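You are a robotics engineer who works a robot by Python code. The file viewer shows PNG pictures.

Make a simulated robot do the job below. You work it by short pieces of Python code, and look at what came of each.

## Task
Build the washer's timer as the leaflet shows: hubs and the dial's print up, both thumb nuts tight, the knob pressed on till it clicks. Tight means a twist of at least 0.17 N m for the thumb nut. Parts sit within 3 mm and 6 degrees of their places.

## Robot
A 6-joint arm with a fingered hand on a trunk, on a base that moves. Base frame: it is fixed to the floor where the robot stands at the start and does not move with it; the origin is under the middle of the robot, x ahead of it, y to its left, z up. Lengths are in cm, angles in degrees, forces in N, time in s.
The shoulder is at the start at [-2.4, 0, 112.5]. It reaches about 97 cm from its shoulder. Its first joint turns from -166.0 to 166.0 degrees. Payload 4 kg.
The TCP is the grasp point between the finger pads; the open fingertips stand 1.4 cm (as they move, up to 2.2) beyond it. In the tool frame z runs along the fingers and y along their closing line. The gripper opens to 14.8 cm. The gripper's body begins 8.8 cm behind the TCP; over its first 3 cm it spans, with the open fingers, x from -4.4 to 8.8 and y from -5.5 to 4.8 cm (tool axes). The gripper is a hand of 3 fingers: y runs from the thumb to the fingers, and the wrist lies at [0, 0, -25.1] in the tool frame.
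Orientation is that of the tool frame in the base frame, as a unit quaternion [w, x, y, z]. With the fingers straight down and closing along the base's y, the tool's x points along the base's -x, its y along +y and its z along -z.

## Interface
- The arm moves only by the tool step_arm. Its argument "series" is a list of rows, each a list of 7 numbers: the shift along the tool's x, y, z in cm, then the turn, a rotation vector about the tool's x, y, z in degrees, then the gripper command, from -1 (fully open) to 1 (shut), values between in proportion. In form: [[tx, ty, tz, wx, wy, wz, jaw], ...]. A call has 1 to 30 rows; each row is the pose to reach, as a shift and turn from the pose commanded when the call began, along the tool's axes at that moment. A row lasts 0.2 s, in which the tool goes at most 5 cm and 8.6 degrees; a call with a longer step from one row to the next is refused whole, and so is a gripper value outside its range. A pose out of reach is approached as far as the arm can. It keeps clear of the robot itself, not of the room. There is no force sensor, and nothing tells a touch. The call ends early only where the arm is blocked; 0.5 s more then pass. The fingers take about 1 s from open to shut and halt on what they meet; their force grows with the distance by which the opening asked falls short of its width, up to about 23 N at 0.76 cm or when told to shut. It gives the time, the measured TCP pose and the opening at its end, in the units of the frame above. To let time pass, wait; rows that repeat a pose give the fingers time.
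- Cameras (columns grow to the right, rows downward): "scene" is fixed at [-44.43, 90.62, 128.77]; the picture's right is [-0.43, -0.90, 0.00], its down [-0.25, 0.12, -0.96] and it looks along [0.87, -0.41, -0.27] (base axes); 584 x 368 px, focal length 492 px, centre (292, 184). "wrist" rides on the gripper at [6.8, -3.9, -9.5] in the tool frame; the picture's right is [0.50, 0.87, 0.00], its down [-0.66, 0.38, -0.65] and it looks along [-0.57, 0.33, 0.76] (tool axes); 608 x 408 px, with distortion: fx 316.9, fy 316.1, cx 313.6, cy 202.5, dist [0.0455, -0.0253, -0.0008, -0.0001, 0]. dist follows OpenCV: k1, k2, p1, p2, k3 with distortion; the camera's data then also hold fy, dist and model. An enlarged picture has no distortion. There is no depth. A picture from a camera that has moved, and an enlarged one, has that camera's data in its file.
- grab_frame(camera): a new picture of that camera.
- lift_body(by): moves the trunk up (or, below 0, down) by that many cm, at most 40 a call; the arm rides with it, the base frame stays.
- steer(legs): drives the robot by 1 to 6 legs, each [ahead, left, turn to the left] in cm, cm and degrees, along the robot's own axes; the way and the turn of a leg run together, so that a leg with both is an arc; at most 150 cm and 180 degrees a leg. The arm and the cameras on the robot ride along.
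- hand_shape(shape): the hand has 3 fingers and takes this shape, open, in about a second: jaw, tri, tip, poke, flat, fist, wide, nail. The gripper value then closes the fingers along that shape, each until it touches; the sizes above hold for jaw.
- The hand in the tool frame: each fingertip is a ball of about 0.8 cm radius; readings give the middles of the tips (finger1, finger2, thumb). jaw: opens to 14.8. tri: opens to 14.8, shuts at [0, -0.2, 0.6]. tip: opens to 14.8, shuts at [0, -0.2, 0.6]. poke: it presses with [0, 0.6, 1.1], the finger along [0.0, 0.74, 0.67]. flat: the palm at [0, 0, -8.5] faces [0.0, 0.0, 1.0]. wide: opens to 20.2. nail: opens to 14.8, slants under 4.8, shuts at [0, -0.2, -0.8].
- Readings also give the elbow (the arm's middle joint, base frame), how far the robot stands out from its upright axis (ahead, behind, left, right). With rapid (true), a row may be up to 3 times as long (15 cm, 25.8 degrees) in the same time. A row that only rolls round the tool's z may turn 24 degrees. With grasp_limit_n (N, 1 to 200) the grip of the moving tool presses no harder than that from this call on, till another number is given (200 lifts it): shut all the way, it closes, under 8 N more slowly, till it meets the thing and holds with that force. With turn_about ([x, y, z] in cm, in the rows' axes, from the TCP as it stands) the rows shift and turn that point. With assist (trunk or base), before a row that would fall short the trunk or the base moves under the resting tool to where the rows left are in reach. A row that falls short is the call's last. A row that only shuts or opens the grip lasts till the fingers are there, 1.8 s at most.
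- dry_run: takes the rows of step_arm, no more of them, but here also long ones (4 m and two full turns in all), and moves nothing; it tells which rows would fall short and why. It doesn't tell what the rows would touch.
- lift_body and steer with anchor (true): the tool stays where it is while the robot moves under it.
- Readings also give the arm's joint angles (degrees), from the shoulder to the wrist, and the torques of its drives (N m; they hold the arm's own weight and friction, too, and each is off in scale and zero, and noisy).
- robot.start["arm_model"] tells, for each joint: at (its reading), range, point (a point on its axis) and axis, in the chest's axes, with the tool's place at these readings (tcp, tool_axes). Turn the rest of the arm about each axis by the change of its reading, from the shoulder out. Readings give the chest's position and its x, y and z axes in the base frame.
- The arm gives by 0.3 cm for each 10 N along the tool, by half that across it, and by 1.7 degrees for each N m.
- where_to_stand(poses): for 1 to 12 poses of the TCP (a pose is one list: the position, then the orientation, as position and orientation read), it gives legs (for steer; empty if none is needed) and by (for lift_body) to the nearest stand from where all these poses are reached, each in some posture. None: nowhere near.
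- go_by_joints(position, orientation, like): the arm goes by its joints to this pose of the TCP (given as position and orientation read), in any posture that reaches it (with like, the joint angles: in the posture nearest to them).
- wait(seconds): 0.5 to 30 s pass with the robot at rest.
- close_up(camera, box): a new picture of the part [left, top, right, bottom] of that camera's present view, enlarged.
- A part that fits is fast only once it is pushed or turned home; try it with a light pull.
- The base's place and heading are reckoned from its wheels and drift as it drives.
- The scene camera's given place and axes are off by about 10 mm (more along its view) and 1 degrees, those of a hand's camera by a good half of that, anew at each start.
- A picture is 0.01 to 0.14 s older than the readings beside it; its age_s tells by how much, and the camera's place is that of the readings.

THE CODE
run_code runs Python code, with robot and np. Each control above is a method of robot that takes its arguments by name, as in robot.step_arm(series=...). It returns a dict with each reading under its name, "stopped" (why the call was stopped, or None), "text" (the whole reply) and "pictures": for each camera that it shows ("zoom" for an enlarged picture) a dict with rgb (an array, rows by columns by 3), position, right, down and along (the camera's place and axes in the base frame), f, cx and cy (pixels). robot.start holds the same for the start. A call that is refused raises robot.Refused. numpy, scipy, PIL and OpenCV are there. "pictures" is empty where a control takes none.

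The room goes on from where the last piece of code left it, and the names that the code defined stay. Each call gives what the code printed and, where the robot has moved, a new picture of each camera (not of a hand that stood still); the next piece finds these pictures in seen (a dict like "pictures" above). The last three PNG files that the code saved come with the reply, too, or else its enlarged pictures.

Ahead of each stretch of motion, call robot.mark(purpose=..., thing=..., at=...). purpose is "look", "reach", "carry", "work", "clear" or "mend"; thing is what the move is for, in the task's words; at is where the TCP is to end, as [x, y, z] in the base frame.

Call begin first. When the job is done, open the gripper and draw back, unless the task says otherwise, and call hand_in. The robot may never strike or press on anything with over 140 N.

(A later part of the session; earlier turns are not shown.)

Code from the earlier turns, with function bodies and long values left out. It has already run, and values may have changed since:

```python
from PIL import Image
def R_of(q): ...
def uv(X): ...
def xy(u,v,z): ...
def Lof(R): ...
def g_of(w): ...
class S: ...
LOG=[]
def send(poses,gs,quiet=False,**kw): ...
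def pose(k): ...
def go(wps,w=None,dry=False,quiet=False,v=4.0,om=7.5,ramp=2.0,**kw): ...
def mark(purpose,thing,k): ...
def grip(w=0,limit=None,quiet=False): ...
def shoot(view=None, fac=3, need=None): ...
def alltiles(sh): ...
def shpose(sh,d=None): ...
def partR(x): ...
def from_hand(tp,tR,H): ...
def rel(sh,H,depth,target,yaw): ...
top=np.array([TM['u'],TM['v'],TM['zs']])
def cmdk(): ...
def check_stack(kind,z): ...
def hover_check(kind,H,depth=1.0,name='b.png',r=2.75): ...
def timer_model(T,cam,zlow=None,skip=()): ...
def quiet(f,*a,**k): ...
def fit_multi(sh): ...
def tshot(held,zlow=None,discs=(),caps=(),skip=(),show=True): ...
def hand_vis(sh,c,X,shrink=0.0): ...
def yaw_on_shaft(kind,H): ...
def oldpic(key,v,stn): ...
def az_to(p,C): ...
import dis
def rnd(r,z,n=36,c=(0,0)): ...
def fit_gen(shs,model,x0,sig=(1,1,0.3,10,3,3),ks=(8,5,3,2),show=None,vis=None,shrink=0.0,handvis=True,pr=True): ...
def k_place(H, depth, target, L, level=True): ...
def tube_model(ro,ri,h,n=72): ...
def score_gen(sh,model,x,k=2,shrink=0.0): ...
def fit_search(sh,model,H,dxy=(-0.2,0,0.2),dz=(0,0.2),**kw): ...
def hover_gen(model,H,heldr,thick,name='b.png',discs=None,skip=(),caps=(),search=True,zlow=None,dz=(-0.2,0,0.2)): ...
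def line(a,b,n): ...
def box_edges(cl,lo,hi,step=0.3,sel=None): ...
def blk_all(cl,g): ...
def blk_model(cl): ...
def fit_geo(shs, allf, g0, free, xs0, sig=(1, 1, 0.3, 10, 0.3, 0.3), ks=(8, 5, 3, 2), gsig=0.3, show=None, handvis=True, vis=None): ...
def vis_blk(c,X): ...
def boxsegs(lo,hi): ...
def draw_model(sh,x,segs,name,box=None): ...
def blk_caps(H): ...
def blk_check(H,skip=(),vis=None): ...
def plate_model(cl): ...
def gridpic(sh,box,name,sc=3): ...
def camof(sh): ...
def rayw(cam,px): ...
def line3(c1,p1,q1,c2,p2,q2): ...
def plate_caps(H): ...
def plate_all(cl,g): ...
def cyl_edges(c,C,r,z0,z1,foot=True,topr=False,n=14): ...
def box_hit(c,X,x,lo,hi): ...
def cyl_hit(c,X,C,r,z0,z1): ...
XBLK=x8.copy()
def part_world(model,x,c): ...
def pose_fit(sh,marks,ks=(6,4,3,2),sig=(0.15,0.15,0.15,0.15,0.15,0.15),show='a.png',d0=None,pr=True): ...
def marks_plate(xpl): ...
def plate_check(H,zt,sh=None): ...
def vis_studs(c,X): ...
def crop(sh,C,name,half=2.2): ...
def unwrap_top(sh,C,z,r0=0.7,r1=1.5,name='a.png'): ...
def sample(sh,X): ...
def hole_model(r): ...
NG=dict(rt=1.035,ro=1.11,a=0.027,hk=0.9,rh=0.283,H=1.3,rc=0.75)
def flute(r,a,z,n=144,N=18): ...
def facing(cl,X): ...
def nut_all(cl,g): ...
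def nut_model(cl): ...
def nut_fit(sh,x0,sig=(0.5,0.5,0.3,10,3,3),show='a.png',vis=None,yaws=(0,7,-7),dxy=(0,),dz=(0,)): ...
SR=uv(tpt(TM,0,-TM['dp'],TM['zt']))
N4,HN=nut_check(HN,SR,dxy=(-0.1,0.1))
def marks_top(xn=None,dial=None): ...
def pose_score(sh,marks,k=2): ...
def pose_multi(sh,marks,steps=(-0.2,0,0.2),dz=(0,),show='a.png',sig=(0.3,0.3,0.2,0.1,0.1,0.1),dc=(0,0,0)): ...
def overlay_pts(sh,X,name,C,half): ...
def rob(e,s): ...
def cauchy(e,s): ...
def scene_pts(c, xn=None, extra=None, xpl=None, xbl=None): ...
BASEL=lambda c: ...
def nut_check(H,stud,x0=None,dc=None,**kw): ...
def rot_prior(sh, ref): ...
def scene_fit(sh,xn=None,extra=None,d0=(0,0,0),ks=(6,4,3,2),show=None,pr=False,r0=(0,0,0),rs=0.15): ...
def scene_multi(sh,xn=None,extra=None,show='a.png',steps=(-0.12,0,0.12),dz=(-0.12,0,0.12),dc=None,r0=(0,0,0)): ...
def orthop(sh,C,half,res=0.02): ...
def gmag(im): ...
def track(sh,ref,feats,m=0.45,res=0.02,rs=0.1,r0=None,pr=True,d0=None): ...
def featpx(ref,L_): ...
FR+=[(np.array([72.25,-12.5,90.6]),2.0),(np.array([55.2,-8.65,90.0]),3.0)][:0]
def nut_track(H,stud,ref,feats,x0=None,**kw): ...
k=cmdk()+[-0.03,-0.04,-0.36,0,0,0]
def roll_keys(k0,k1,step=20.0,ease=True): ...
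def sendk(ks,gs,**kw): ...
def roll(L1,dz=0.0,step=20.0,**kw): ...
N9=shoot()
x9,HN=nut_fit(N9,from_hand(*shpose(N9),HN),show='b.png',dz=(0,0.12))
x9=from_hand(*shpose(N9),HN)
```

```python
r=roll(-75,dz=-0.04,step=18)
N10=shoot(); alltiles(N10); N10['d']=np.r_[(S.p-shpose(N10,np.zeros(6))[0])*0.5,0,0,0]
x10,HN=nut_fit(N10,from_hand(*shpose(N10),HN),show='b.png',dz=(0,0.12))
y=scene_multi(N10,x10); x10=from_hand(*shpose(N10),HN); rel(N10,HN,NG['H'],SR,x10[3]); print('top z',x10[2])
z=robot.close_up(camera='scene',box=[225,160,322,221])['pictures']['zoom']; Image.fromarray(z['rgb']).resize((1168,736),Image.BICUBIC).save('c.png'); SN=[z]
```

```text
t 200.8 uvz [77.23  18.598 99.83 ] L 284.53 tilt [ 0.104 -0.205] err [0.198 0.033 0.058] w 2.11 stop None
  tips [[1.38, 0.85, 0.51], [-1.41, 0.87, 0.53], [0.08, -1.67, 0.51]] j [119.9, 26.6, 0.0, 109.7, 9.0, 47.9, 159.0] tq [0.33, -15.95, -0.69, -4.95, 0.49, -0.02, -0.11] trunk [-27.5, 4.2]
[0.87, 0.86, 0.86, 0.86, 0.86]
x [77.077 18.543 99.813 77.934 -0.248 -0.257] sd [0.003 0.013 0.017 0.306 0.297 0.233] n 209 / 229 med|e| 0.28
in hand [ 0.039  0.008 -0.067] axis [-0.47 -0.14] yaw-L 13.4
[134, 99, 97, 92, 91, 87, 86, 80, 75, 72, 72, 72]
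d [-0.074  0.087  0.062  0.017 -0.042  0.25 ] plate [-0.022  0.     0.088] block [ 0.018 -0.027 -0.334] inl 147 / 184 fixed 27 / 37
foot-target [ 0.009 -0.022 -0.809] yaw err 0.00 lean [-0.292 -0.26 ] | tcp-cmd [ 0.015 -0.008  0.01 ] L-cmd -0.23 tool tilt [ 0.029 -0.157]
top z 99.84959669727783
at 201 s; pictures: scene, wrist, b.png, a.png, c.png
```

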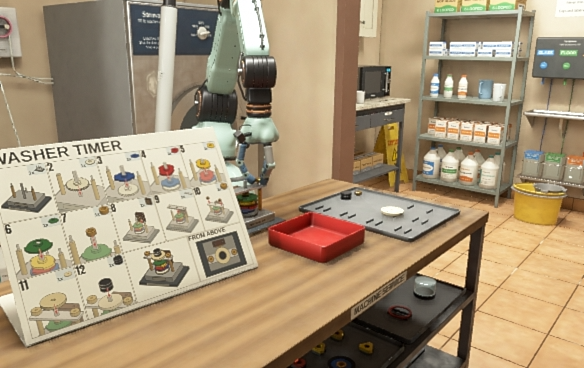

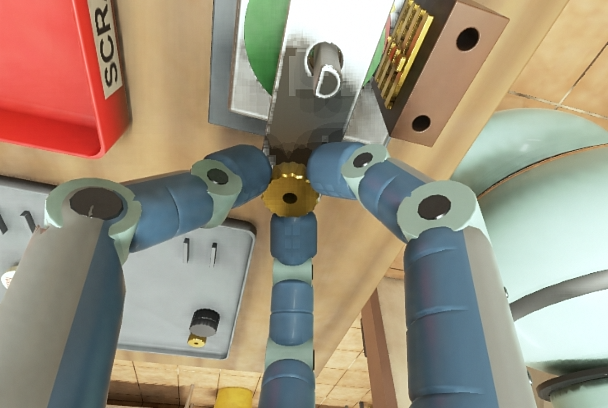

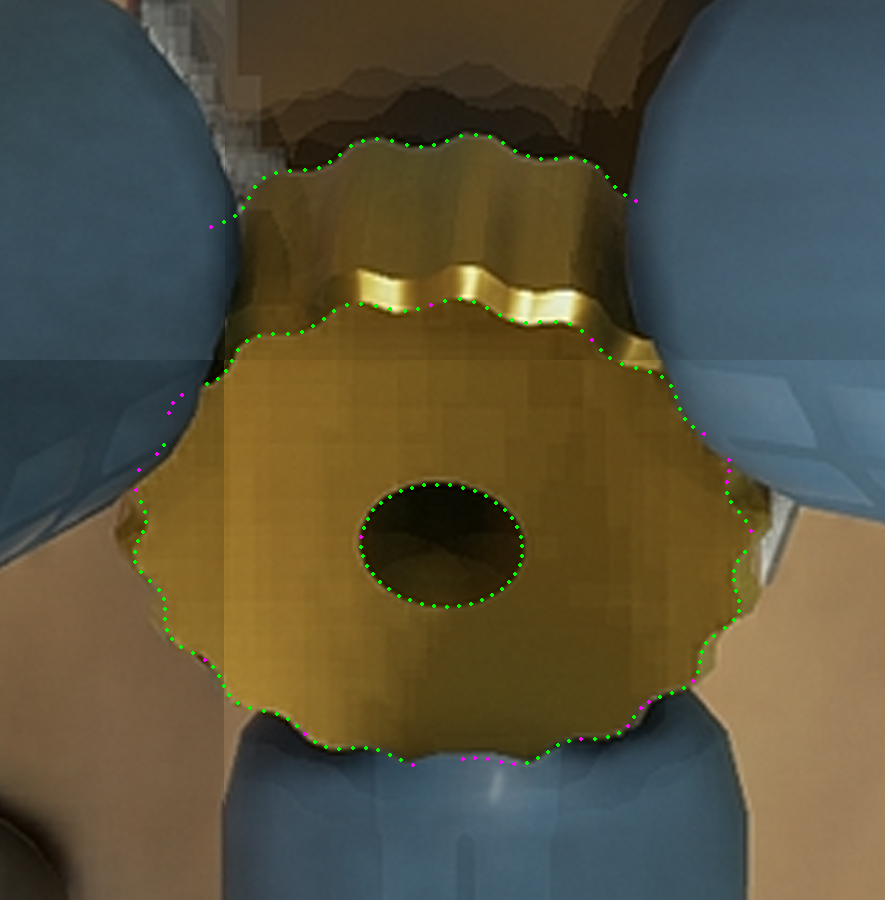

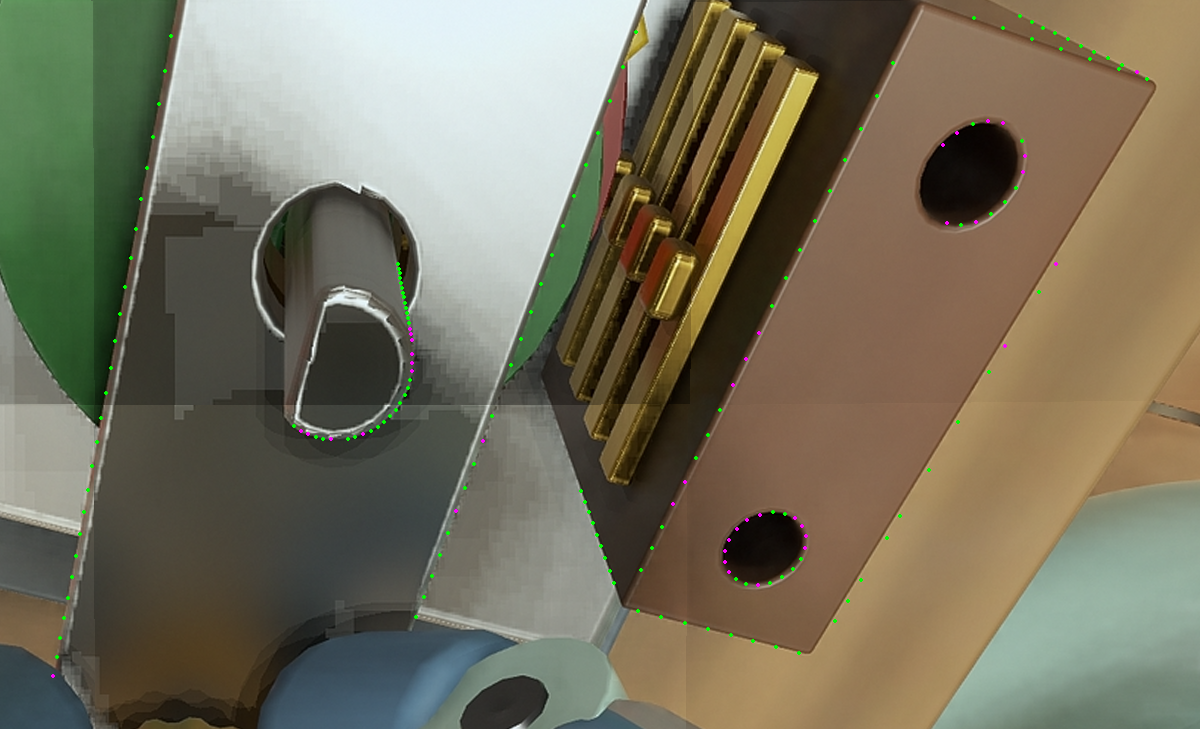

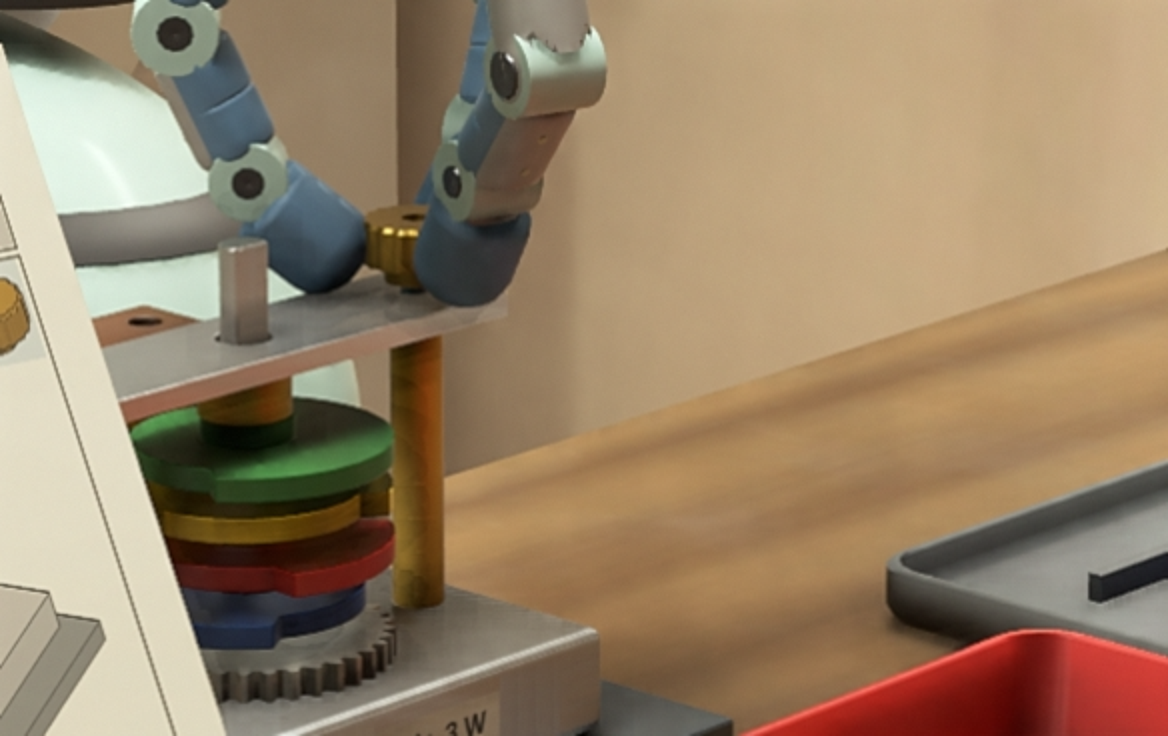

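```python
def regrip(L0,zg,w=2.8,lift=0.4,limit=8,step=23):
    k0=cmdk(); k1=k0.copy(); k1[3]=L0; k1[2]=zg; ks=roll_keys(k0,k1,step); n=len(ks)
    for i,k in enumerate(ks): k[2]=max(k0[2],zg)+lift if 0<i<n-2 else (k0[2]+max(k0[2],zg)+lift)/2 if i==0 else (zg+lift*0.4 if i==n-2 else zg)
    grip(w,quiet=True); sendk(ks,[g_of(w)]*n,quiet=True); return grip(0,limit=limit)
def nut_state(H,ref=None,feats=None,name='c.png',box=[225,160,322,221]):
    sh=shoot(); alltiles(sh); sh['d']=np.r_[(S.p-shpose(sh,np.zeros(6))[0])*0.5,0,0,0]
    if ref is not None: track(sh,ref,feats,d0=np.r_[sh['d'][:3],ref['d'][3:]])
    x,H2=nut_fit(sh,from_hand(*shpose(sh),H),show='b.png',dz=(-0.15,0,0.15))
    z=robot.close_up(camera='scene',box=box)['pictures']['zoom']; Image.fromarray(z['rgb']).resize((1168,736),Image.BICUBIC).save(name); SN.append(z)
    print('nut top z %.3f yaw %.1f'%(x[2],x[3]%20)); return sh,H2
FR2=[(np.array([top[0]+0.1,top[1],100.3]),0.5)]+[(np.r_[uv(xy(*XBLK[:3])+partR(XBLK).apply([a,b,0]))],0.5) for a,b in[(1.589,0),(-1.589,0),(2.4,-0.9),(2.4,0.9),(-2.4,-0.9),(-2.4,0.9)]]+[(np.array([top[0]+0.05,top[1]+0.3,98.38]),0.5)]
mark('work','thumb nut',cmdk())
r=regrip(245,100.0)
r=roll(-75,dz=-0.12,step=20)
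N11,HN=nut_state((np.array([0.02,0,0.12]),HN[1]),N10,FR2)
```

```text
Traceback (most recent call last):
  File "code160", line 14, in <module>
    r=regrip(245,100.0)
  File "code160", line 5, in regrip
    grip(w,quiet=True); sendk(ks,[g_of(w)]*n,quiet=True); return grip(0,limit=limit)
                        ~~~~~^^^^^^^^^^^^^^^^^^^^^^^^^^^
  File "code158", line 7, in sendk
    r=send([pose(k) for k in ks],[float(g) for g in gs],**kw); S.L=float(ks[-1][3]); S.t=type(S.t)(ks[-1][4:6]) if not isinstance(S.t,np.ndarray) else np.array(ks[-1][4:6]); return r
  File "code18", line 29, in send
    r=robot.step_arm(series=rows,**kw)
Refused: row 1 steps farther than a row can; nothing moved
at 202 s; pictures: scene, wrist
```

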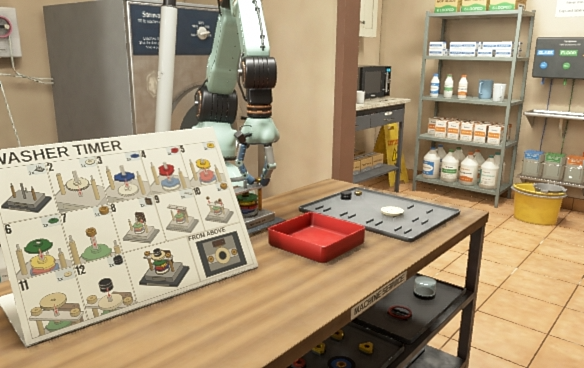

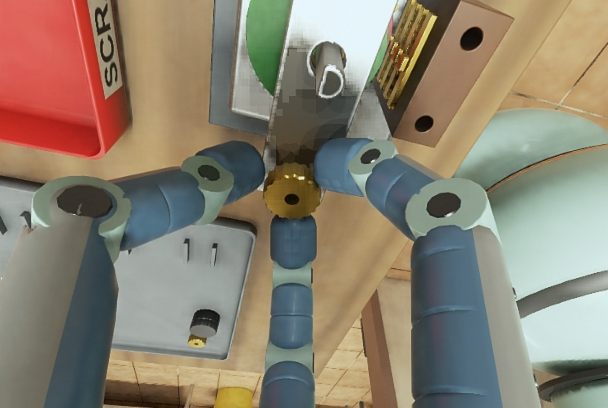

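```python
print(S.r['gripper_width'],cmdk())
N10b,H_=nut_state(HN,N10,FR2); x_=from_hand(*shpose(N10b),H_); print('tcp-cmd',uv(shpose(N10b)[0])-cmdk()[:3])
def regrip(L0,zg,w=2.8,lift=0.4,limit=8,step=23,opened=False,dxy=(0,0)):
    k0=cmdk(); zt=max(k0[2],zg)+lift
    ka=k0+[dxy[0],dxy[1],zt-k0[2],8,0,0]; kb=ka.copy(); kb[3]=L0-8; kc=kb.copy(); kc[3]=L0; kc[2]=zg
    ks=[ka]+roll_keys(ka,kb,step,ease=False)+[kc]
    if not opened: grip(w,quiet=True)
    sendk(ks,[g_of(w)]*len(ks),quiet=True); return grip(0,limit=limit)
```

```text
2.66 [ 77.032  18.565  99.772 -75.      0.     -0.   ]
d [-0.08   0.101 -0.068 -0.072 -0.034  0.134] sd [0.008 0.004 0.018] res [0.21 0.14 0.2  0.15 0.23 0.33 0.04] ncc [0.92 0.98 0.97 0.85 0.91 0.87 0.91]
[0.94, 0.94, 0.94, 0.94, 0.92]
x [77.07  18.591 99.864 78.091 -0.243 -0.073] sd [0.002 0.012 0.015 0.28  0.272 0.212] n 222 / 229 med|e| 0.23
in hand [ 0.11   0.06  -0.174] axis [-0.3  -0.09] yaw-L 13.2
nut top z 99.864 yaw 18.1
tcp-cmd [-0.048 -0.065 -0.082]
at 202 s; pictures: b.png, c.png
```

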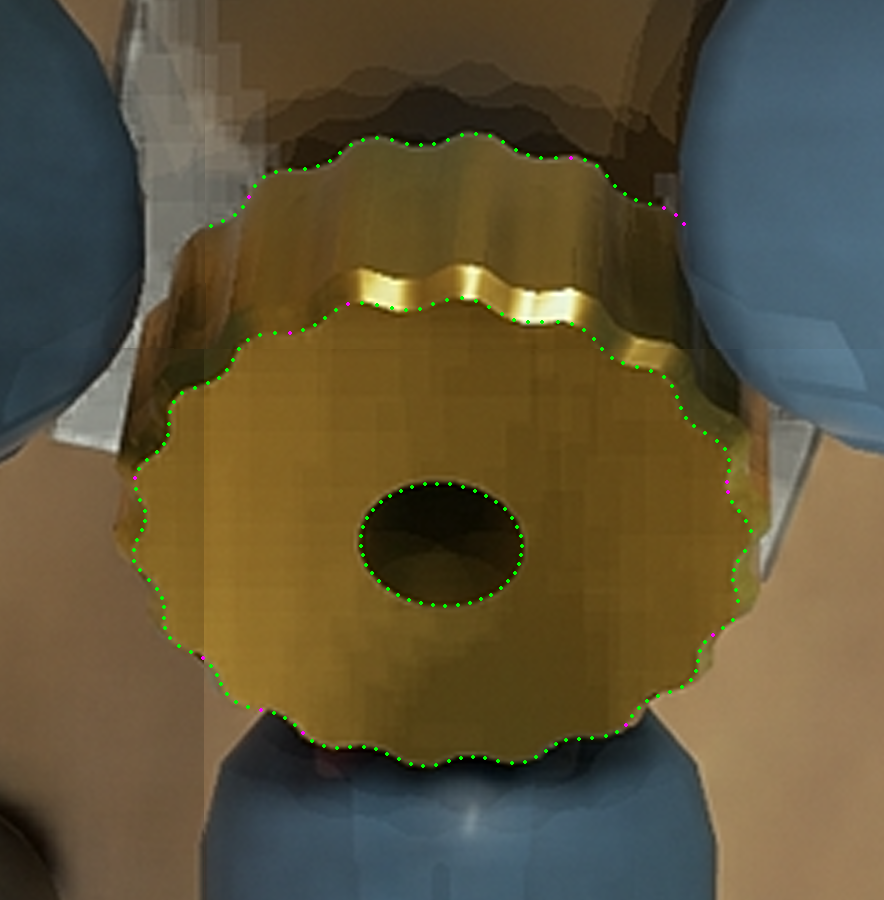

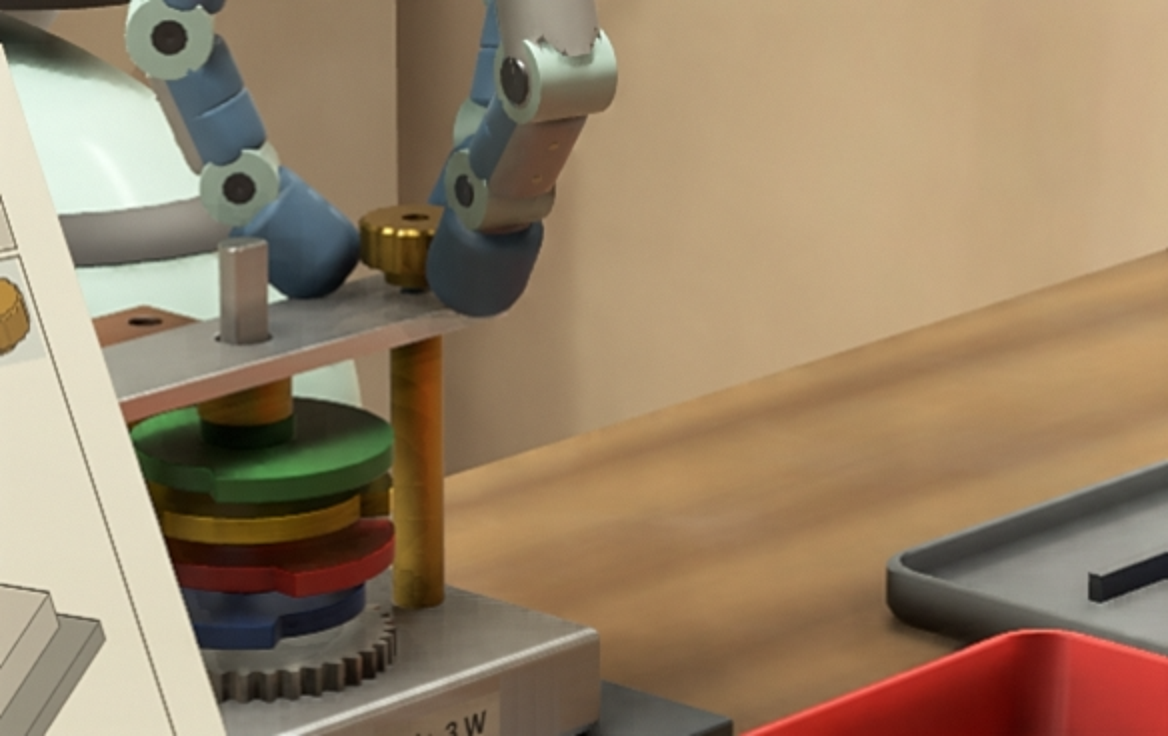

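```python
r=regrip(245,100.02,opened=True,dxy=(0.04,0.06))
r=roll(-75,dz=-0.12,step=20)
N11,HN=nut_state((np.array([0.02,0,0.12]),HN[1]),N10,FR2)
```

```text
t 206.3 uvz [ 77.296  18.744 100.02 ] L 244.87 tilt [0.214 0.142] err [0.224 0.119 0.   ] w 1.87 stop None
  tips [[1.45, 0.8, 0.52], [-1.54, 0.88, 0.65], [-0.06, -1.55, 0.52]] j [119.9, 26.4, 0.0, 109.7, 8.6, 48.1, -161.2] tq [2.1, -17.5, -0.92, -5.3, 0.01, 0.12, -0.13] trunk [-27.5, 4.2]
t 210.2 uvz [77.191 18.581 99.94 ] L 284.69 tilt [ 0.462 -0.151] err [ 0.119 -0.044  0.04 ] w 1.84 stop None
  tips [[1.44, 0.82, 0.6], [-1.65, 0.91, 0.5], [0.01, -1.72, 0.6]] j [120.0, 26.7, 0.0, 109.4, 8.8, 48.4, 158.8] tq [1.54, -18.32, -0.78, -5.82, 0.17, 0.2, -0.12] trunk [-27.5, 4.2]
d [-0.128 -0.044 -0.049 -0.042 -0.063  0.082] sd [0.009 0.005 0.021] res [0.06 0.05 0.22 0.13 0.18 2.44 0.2 ] ncc [0.94 0.98 0.95 0.95 0.95 0.74 0.92]
[0.84, 0.83, 0.83, 0.82, 0.79]
x [77.074 18.59  99.775 76.975 -0.482 -0.152] sd [0.003 0.014 0.018 0.33  0.321 0.242] n 192 / 229 med|e| 0.27
in hand [-0.031  0.052  0.11 ] axis [-0.4  -0.01] yaw-L 12.0
nut top z 99.775 yaw 17.0
at 210 s; pictures: scene, wrist, b.png, c.png
```

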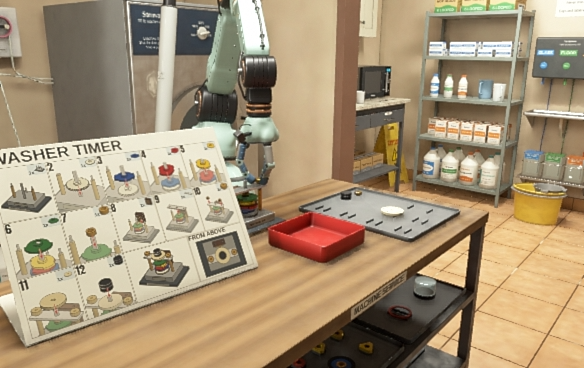

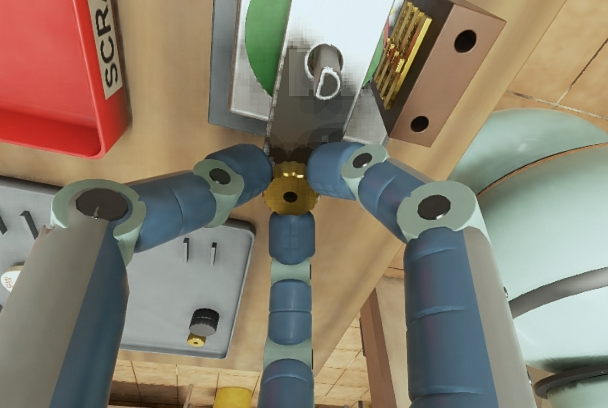

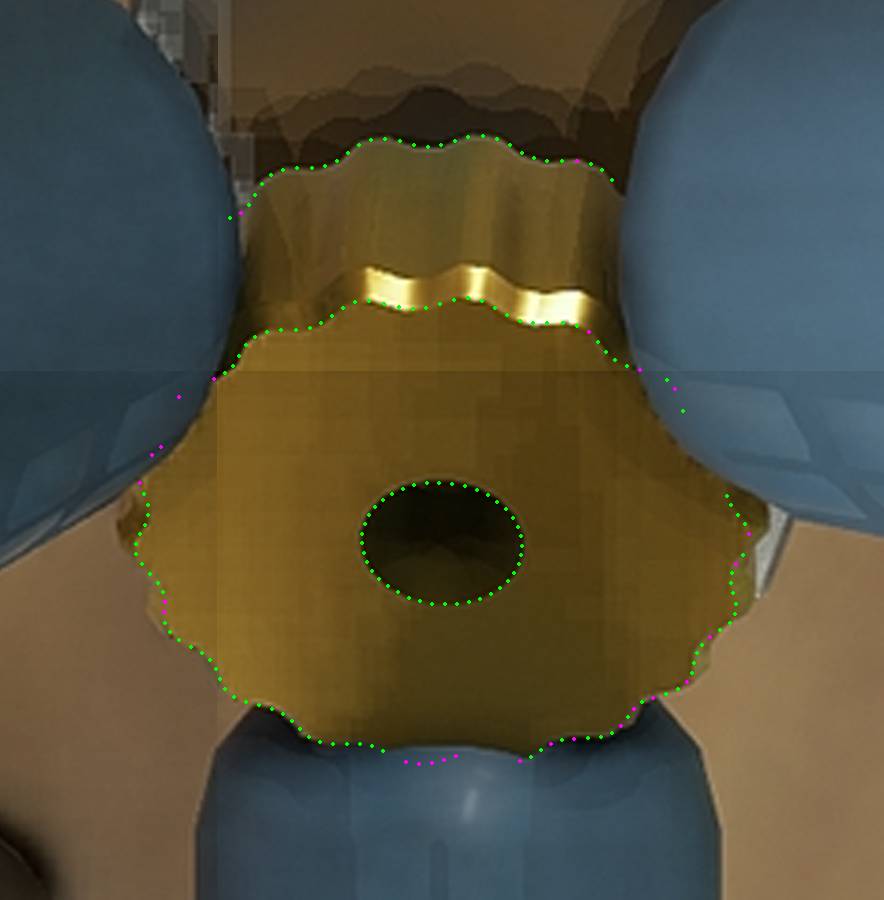

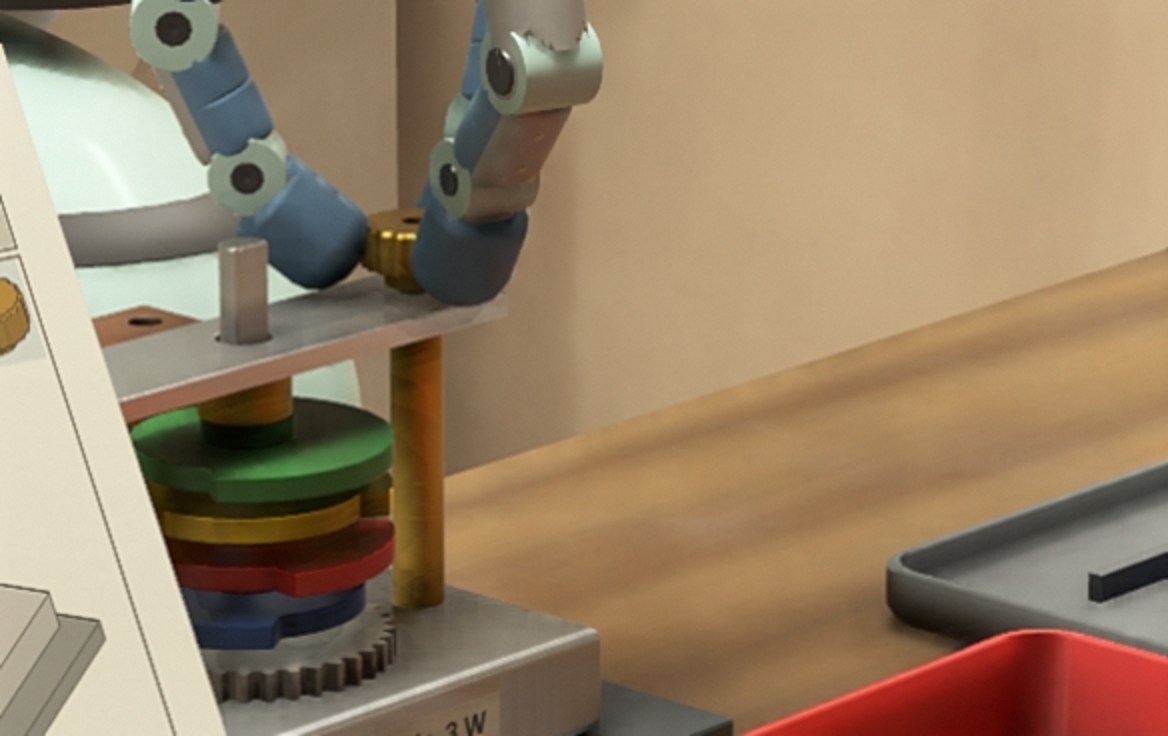

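```python
def twist(r):
    t=np.array(r['fingertips']); az=np.radians([30,150,270]); tang=-t[:,0]*np.sin(az)+t[:,1]*np.cos(az)
    print('   j7 %.1f tq7 %.2f tangential'%(r['joint angles'][6],r['joint torques'][6]),np.round(tang,2),'mean %.3f'%tang.mean(),'L lag %.2f'%((Lof(R_of(r['orientation']))-S.L+180)%360-180)); return tang.mean()
for l in LOG[-6:]: 
    t=np.array(l[2]['fingertips']); az=np.radians([30,150,270]); print(l[2]['time_s'],round((-t[:,0]*np.sin(az)+t[:,1]*np.cos(az)).mean(),3),l[2]['joint torques'][6])
r=regrip(245,99.93,dxy=(-0.02,-0.01)); twist(r)
r=roll(85,dz=-0.045,step=20); m=twist(r)
N12,HN=nut_state((np.array([0.0,0,0.14]),HN[1]))
```

```text
198.1 0.057 -0.16
200.8 0.026 -0.11
201.5 -0.016 -0.11
205.1 -0.051 -0.09
206.3 -0.028 -0.13
210.2 0.012 -0.12
t 215.9 uvz [77.076 18.475 99.96 ] L 244.87 tilt [ 0.256 -0.199] err [ 0.024 -0.14   0.03 ] w 2.03 stop None
  tips [[1.64, 0.92, 0.6], [-1.45, 0.79, 0.53], [0.05, -1.7, 0.62]] j [119.9, 26.7, 0.0, 109.5, 8.9, 48.3, -161.2] tq [1.76, -17.88, -0.87, -5.75, 0.03, -0.01, -0.05] trunk [-27.5, 4.2]
   j7 -161.2 tq7 -0.05 tangential [-0.02  0.04  0.05] mean 0.023 L lag -0.13
t 218.1 uvz [77.172 18.588 99.89 ] L 84.95 tilt [ 0.21  -0.295] err [ 0.121 -0.027  0.005] w 1.89 stop None
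  tips [[1.53, 0.81, 0.63], [-1.48, 0.73, 0.58], [0.05, -1.7, 0.62]] j [120.0, 26.6, 0.0, 109.7, 9.0, 48.1, -1.4] tq [2.13, -17.79, -0.81, -5.72, 0.18, 0.12, -0.13] trunk [-27.5, 4.2]
   j7 -1.4 tq7 -0.13 tangential [-0.06  0.11  0.05] mean 0.031 L lag -0.05
[0.79, 0.78, 0.78, 0.78, 0.78]
x [  77.086   18.574   99.782 -134.891   -0.161    0.108] sd [0.004 0.013 0.017 0.319 0.332 0.24 ] n 195 / 229 med|e| 0.30
in hand [0.064 0.006 0.055] axis [ 0.07 -0.16] yaw-L 0.2
nut top z 99.782 yaw 5.1
at 218 s; pictures: scene, wrist, b.png, c.png
```

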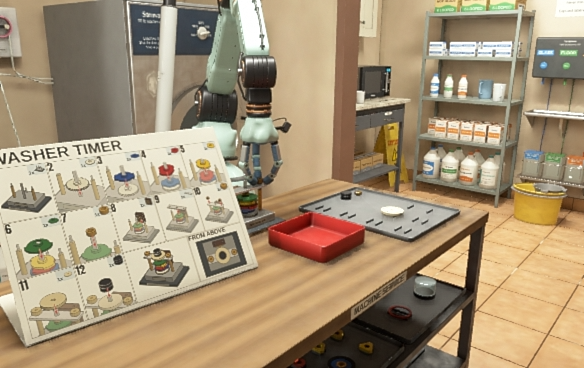

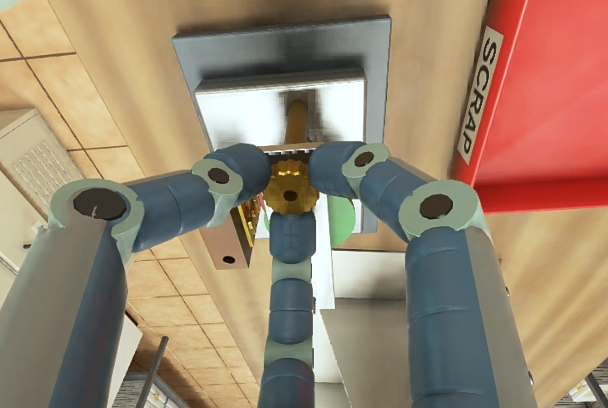

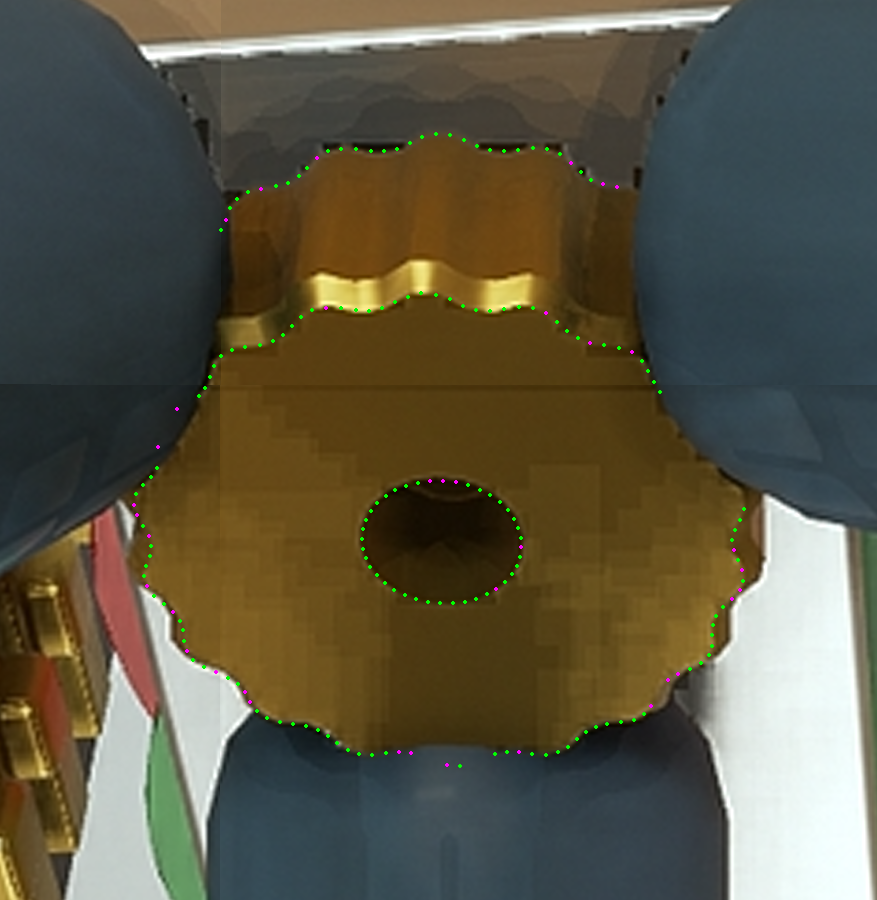

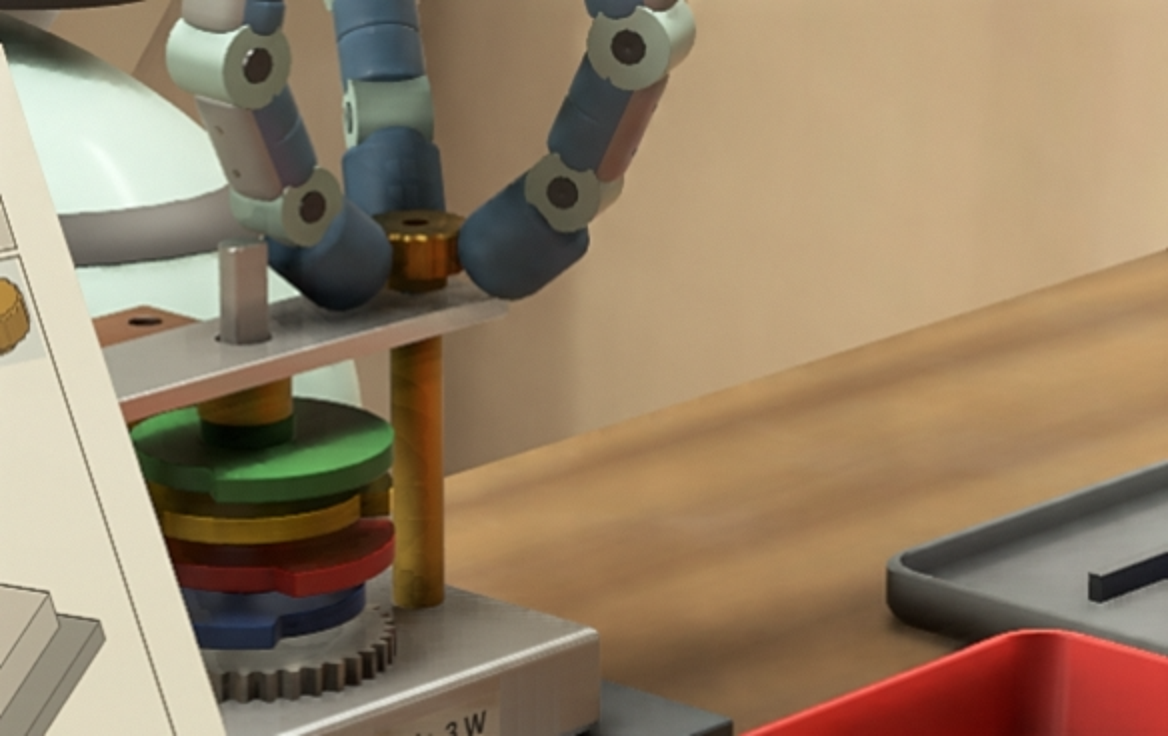

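```python
r=roll(5,dz=-0.02,step=20); m=twist(r)
if abs(m)<0.1 and abs(r['joint torques'][6]+0.1)<0.12:
    r=roll(-75,dz=-0.02,step=20); m=twist(r)
N13,HN=nut_state(HN,*( (N10,FR2) if S.L<0 else ()))
```

```text
t 219.5 uvz [77.158 18.55  99.87 ] L 4.82 tilt [ 0.166 -0.195] err [ 0.107 -0.064  0.005] w 1.89 stop None
  tips [[1.49, 0.98, 0.65], [-1.48, 0.73, 0.58], [0.05, -1.7, 0.62]] j [119.9, 26.6, 0.0, 109.8, 8.8, 48.0, 78.9] tq [1.77, -17.74, -0.86, -5.33, 0.08, -0.04, -0.14] trunk [-27.5, 4.2]
   j7 78.9 tq7 -0.14 tangential [0.1  0.11 0.05] mean 0.087 L lag -0.18
t 220.9 uvz [77.128 18.583 99.86 ] L 284.85 tilt [ 0.258 -0.254] err [ 0.076 -0.031  0.015] w 1.92 stop None
  tips [[1.49, 0.98, 0.65], [-1.48, 0.73, 0.58], [0.05, -1.7, 0.62]] j [119.9, 26.7, 0.0, 109.6, 8.9, 48.1, 158.7] tq [2.1, -17.79, -0.81, -6.11, -0.01, -0.19, -0.16] trunk [-27.5, 4.2]
   j7 158.7 tq7 -0.16 tangential [0.1  0.11 0.05] mean 0.087 L lag -0.15
d [-0.078  0.088 -0.068 -0.057 -0.104  0.065] sd [0.008 0.004 0.018] res [0.15 0.05 0.17 0.17 0.15 0.39 0.13] ncc [0.93 0.98 0.98 0.94 0.94 0.88 0.93]
[0.83, 0.83, 0.83, 0.83, 0.82]
x [77.073 18.586 99.692 66.49  -0.17  -0.255] sd [0.003 0.013 0.017 0.318 0.318 0.242] n 193 / 229 med|e| 0.24
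in hand [0.045 0.033 0.074] axis [-0.34  0.23] yaw-L 1.5
nut top z 99.692 yaw 6.5
at 221 s; pictures: scene, wrist, b.png, c.png
```

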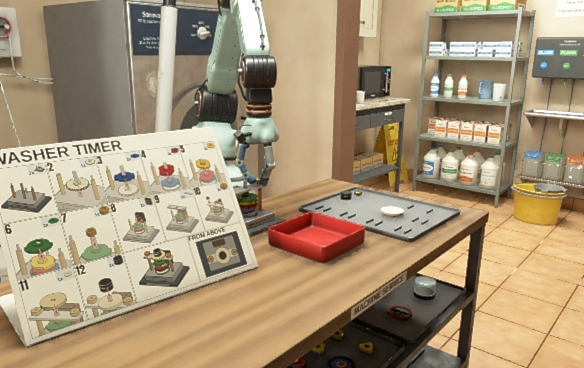

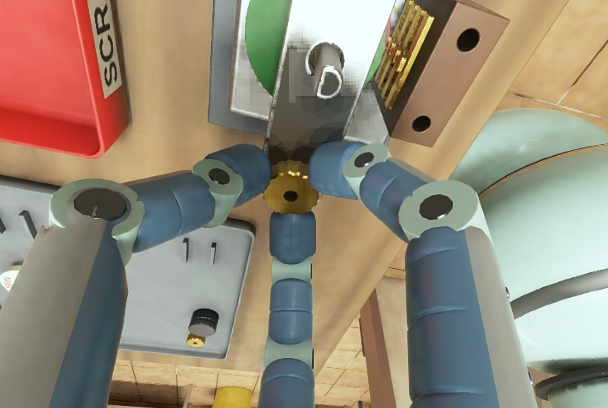

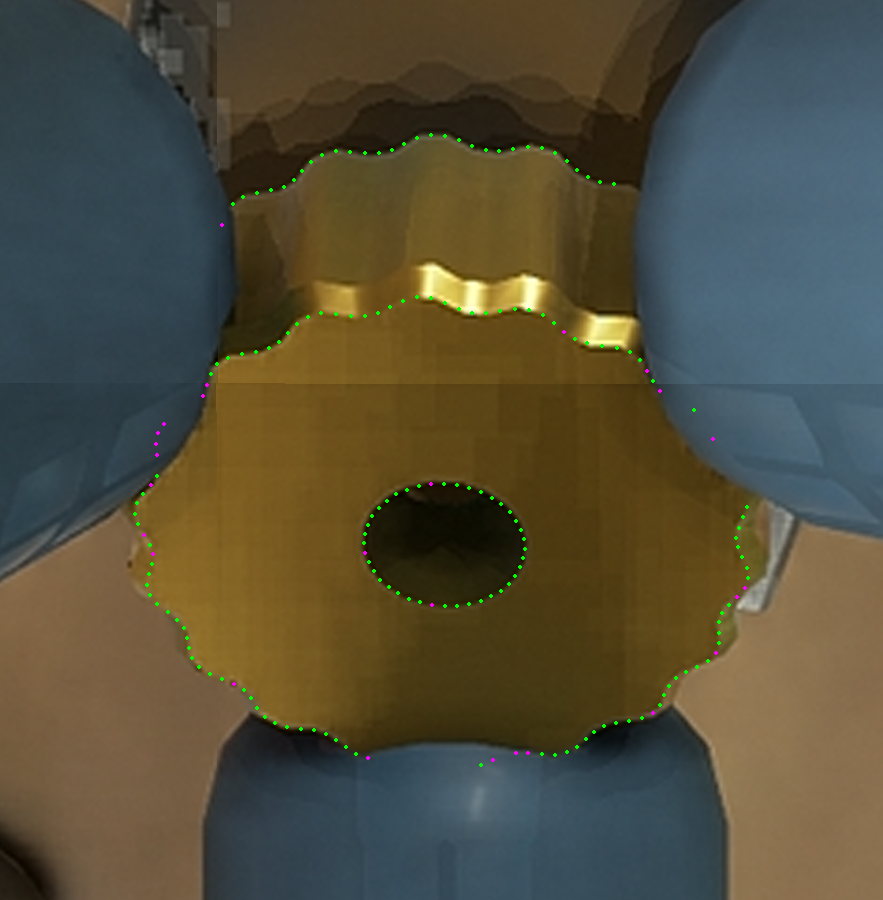

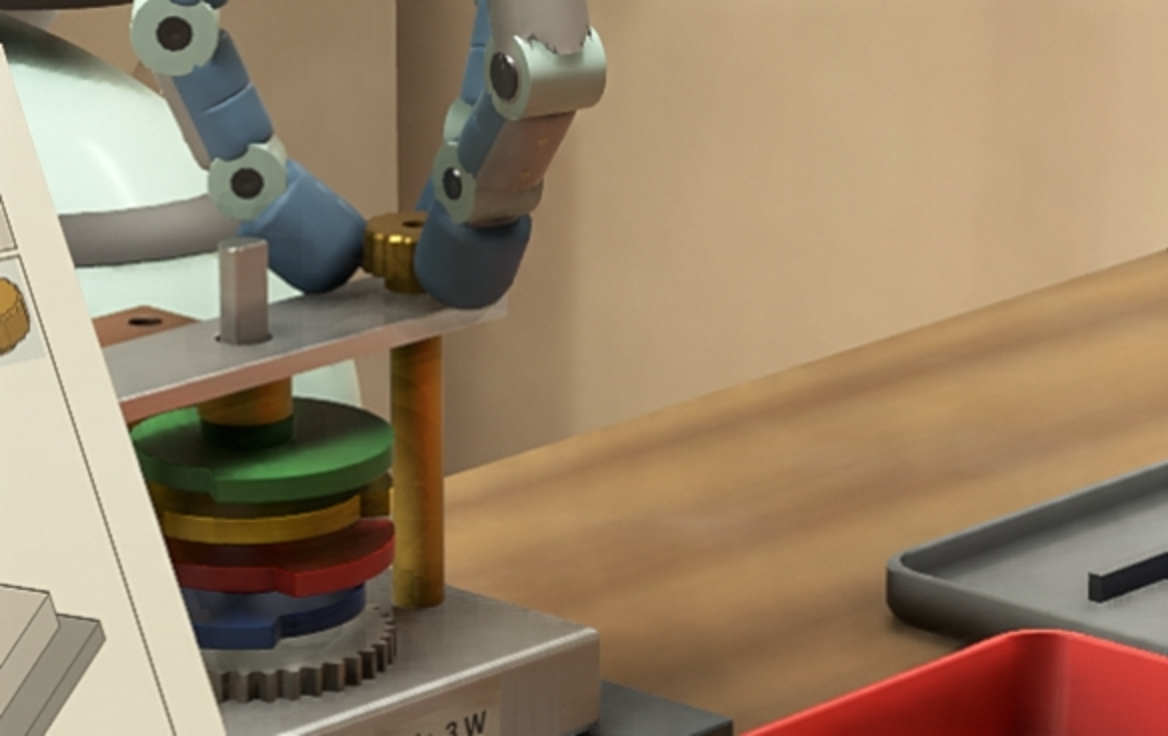

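```python
def nut_quick(H,show='b.png'):
    sh=shoot(); sh['d']=np.zeros(6)
    x,H2=quiet(nut_fit,sh,from_hand(*shpose(sh),H),show=show,dz=(-0.12,0.12))
    lag=(x[3]-Lof(shpose(sh)[1]))%20
    print('   in hand',np.round(H2[0],3),'yaw-L %.1f'%lag,'world yaw %.1f'%(x[3]%20),'score %.2f'%score_gen(sh,nut_model,x,shrink=0.15)[0]); return sh,H2,lag
r=regrip(245,99.92,limit=12); twist(r)
sh0,HN,lag0=nut_quick((np.array([0.02,0,0.2]),HN[1]))
for L1 in(185,125,65,5,-55):
    r=roll(L1,dz=-0.01,step=15); m=twist(r); sh1,HN,lag=nut_quick(HN)
    if abs((lag-lag0+10)%20-10)>4 or abs(r['joint torques'][6]+0.11)>0.12 or m>0.2: break
```

```text
t 226.7 uvz [77.235 18.585 99.91 ] L 244.97 tilt [0.227 0.028] err [ 0.184 -0.029 -0.01 ] w 1.8 stop None
  tips [[1.47, 0.86, 0.6], [-1.54, 0.73, 0.51], [0.0, -1.7, 0.55]] j [119.8, 26.5, 0.0, 109.7, 8.6, 48.0, -161.1] tq [1.75, -17.43, -0.91, -5.33, 0.1, -0.08, -0.12] trunk [-27.5, 4.2]
   j7 -161.1 tq7 -0.12 tangential [0.01 0.14 0.  ] mean 0.049 L lag -0.03
   in hand [0.041 0.016 0.147] yaw-L 1.5 world yaw 6.5 score 0.78
t 228.0 uvz [77.239 18.595 99.9  ] L 184.93 tilt [0.15  0.061] err [ 0.188 -0.02  -0.01 ] w 1.79 stop None
  tips [[1.47, 0.79, 0.42], [-1.4, 0.81, 0.66], [-0.03, -1.62, 0.53]] j [119.9, 26.5, 0.0, 109.8, 8.8, 48.0, -101.3] tq [1.84, -17.82, -0.82, -5.69, 0.06, 0.11, -0.09] trunk [-27.5, 4.2]
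   j7 -101.3 tq7 -0.09 tangential [-0.05 -0.   -0.03] mean -0.027 L lag -0.07
   in hand [0.055 0.017 0.153] yaw-L 1.9 world yaw 6.7 score 0.80
t 229.3 uvz [77.252 18.6   99.89 ] L 124.75 tilt [0.092 0.069] err [ 0.2   -0.014 -0.01 ] w 1.8 stop None
  tips [[1.47, 0.79, 0.42], [-1.4, 0.81, 0.66], [-0.03, -1.62, 0.53]] j [119.9, 26.4, 0.0, 109.9, 8.8, 47.8, -41.0] tq [2.35, -18.45, -0.34, -5.75, 0.11, 0.0, -0.11] trunk [-27.5, 4.2]
   j7 -41.0 tq7 -0.11 tangential [-0.05 -0.   -0.03] mean -0.027 L lag -0.25
   in hand [0.067 0.014 0.148] yaw-L 1.1 world yaw 5.9 score 0.81
t 230.6 uvz [77.226 18.503 99.95 ] L 64.87 tilt [0.228 0.028] err [ 0.174 -0.111  0.06 ] w 1.8 stop None
  tips [[1.52, 0.76, 0.57], [-1.4, 0.81, 0.66], [-0.03, -1.62, 0.53]] j [119.8, 26.6, 0.0, 109.7, 8.6, 48.0, 19.0] tq [1.93, -17.49, -0.68, -5.34, 0.14, 0.09, -0.1] trunk [-27.5, 4.2]
   j7 19.0 tq7 -0.10 tangential [-0.1  -0.   -0.03] mean -0.044 L lag -0.13
   in hand [0.072 0.013 0.112] yaw-L 1.1 world yaw 6.1 score 0.83
t 232.0 uvz [77.194 18.505 99.96 ] L 5.05 tilt [0. 0.] err [ 0.143 -0.11   0.08 ] w 1.79 stop None
  tips [[1.43, 0.78, 0.53], [-1.5, 0.82, 0.63], [0.02, -1.72, 0.57]] j [119.9, 26.5, 0.0, 109.9, 8.9, 47.7, 78.6] tq [2.07, -17.71, -0.88, -5.33, -0.01, -0.16, -0.14] trunk [-27.5, 4.2]
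   j7 78.6 tq7 -0.14 tangential [-0.04  0.04  0.02] mean 0.007 L lag 0.05
   in hand [ 0.047 -0.     0.137] yaw-L 0.5 world yaw 5.6 score 0.82
t 233.5 uvz [77.068 18.51  99.83 ] L 304.75 tilt [-0.045 -0.321] err [ 0.016 -0.105 -0.04 ] w 1.8 stop None
  tips [[1.48, 0.78, 0.5], [-1.5, 0.82, 0.63], [0.0, -1.66, 0.67]] j [120.0, 26.7, 0.0, 109.7, 9.1, 48.0, 138.5] tq [2.34, -18.77, -0.85, -6.72, -0.02, -0.53, -0.13] trunk [-27.5, 4.2]
   j7 138.5 tq7 -0.13 tangential [-0.06  0.04  0.  ] mean -0.008 L lag -0.25
   in hand [0.021 0.026 0.153] yaw-L 0.7 world yaw 5.6 score 0.81
at 233 s; pictures: scene, wrist, b.png
```

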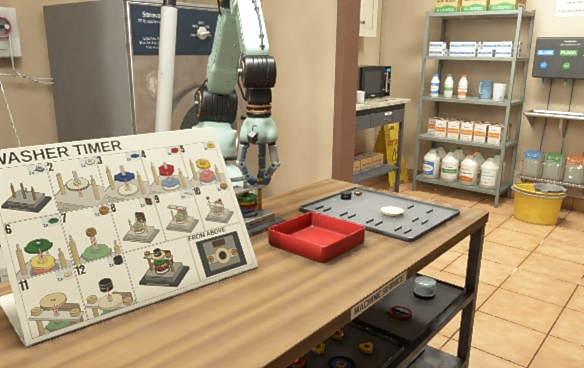

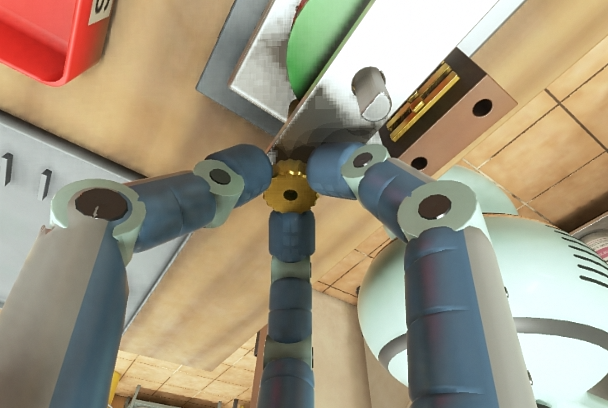

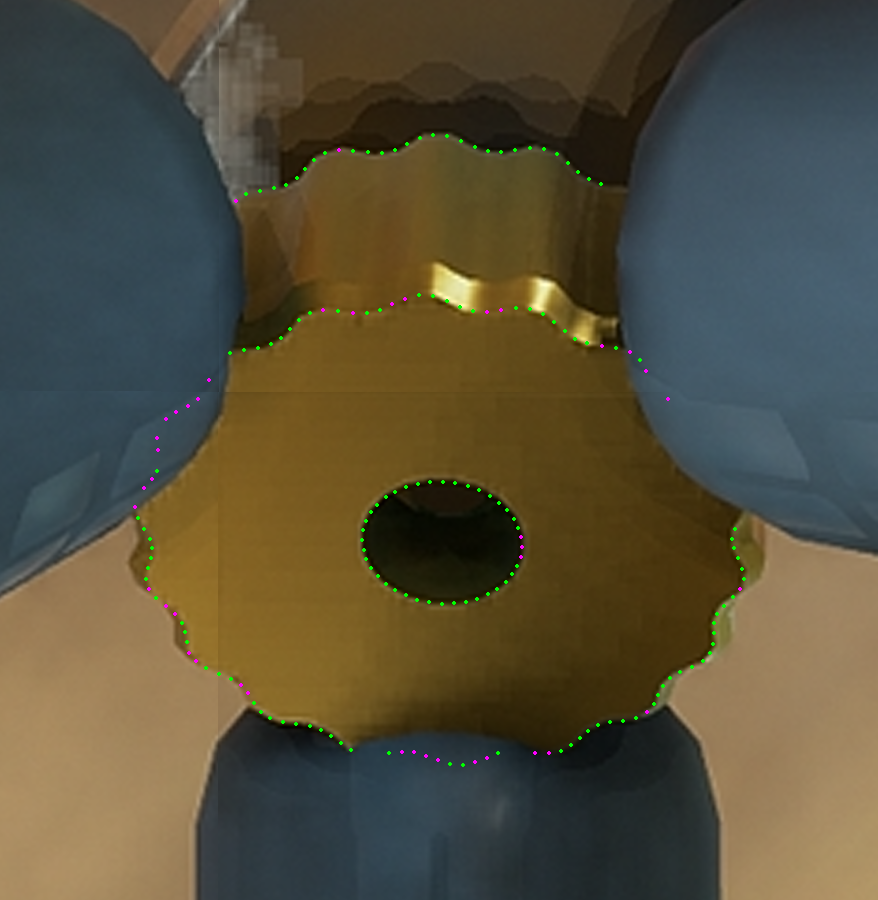

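```python
N14,HN=nut_state(HN,N10,FR2)
ims=[Image.fromarray(z['rgb']).crop((180,90,240,160)).resize((480,560),Image.BICUBIC) for z in SN]
W_=Image.new('RGB',(480*3,560*2))
for i,im in enumerate(ims[-6:]): W_.paste(im,(i%3*480,i//3*560))
W_.save('a.png'); print(len(SN),SN[0]['rgb'].shape)
```

```text
d [-0.004 -0.143 -0.043  0.022 -0.061  0.17 ] sd [0.017 0.005 0.03 ] res [0.3  0.11 0.08 0.13] ncc [0.96 0.56 0.45 0.69]
[0.82, 0.82, 0.82, 0.81, 0.81]
x [77.094 18.596 99.659 85.773  0.078 -0.041] sd [0.007 0.012 0.018 0.35  0.335 0.296] n 193 / 229 med|e| 0.27
in hand [0.021 0.026 0.153] axis [-0.31  0.06] yaw-L 0.7
nut top z 99.659 yaw 5.8
6 (368, 584, 3)
at 233 s; pictures: b.png, c.png, a.png
```

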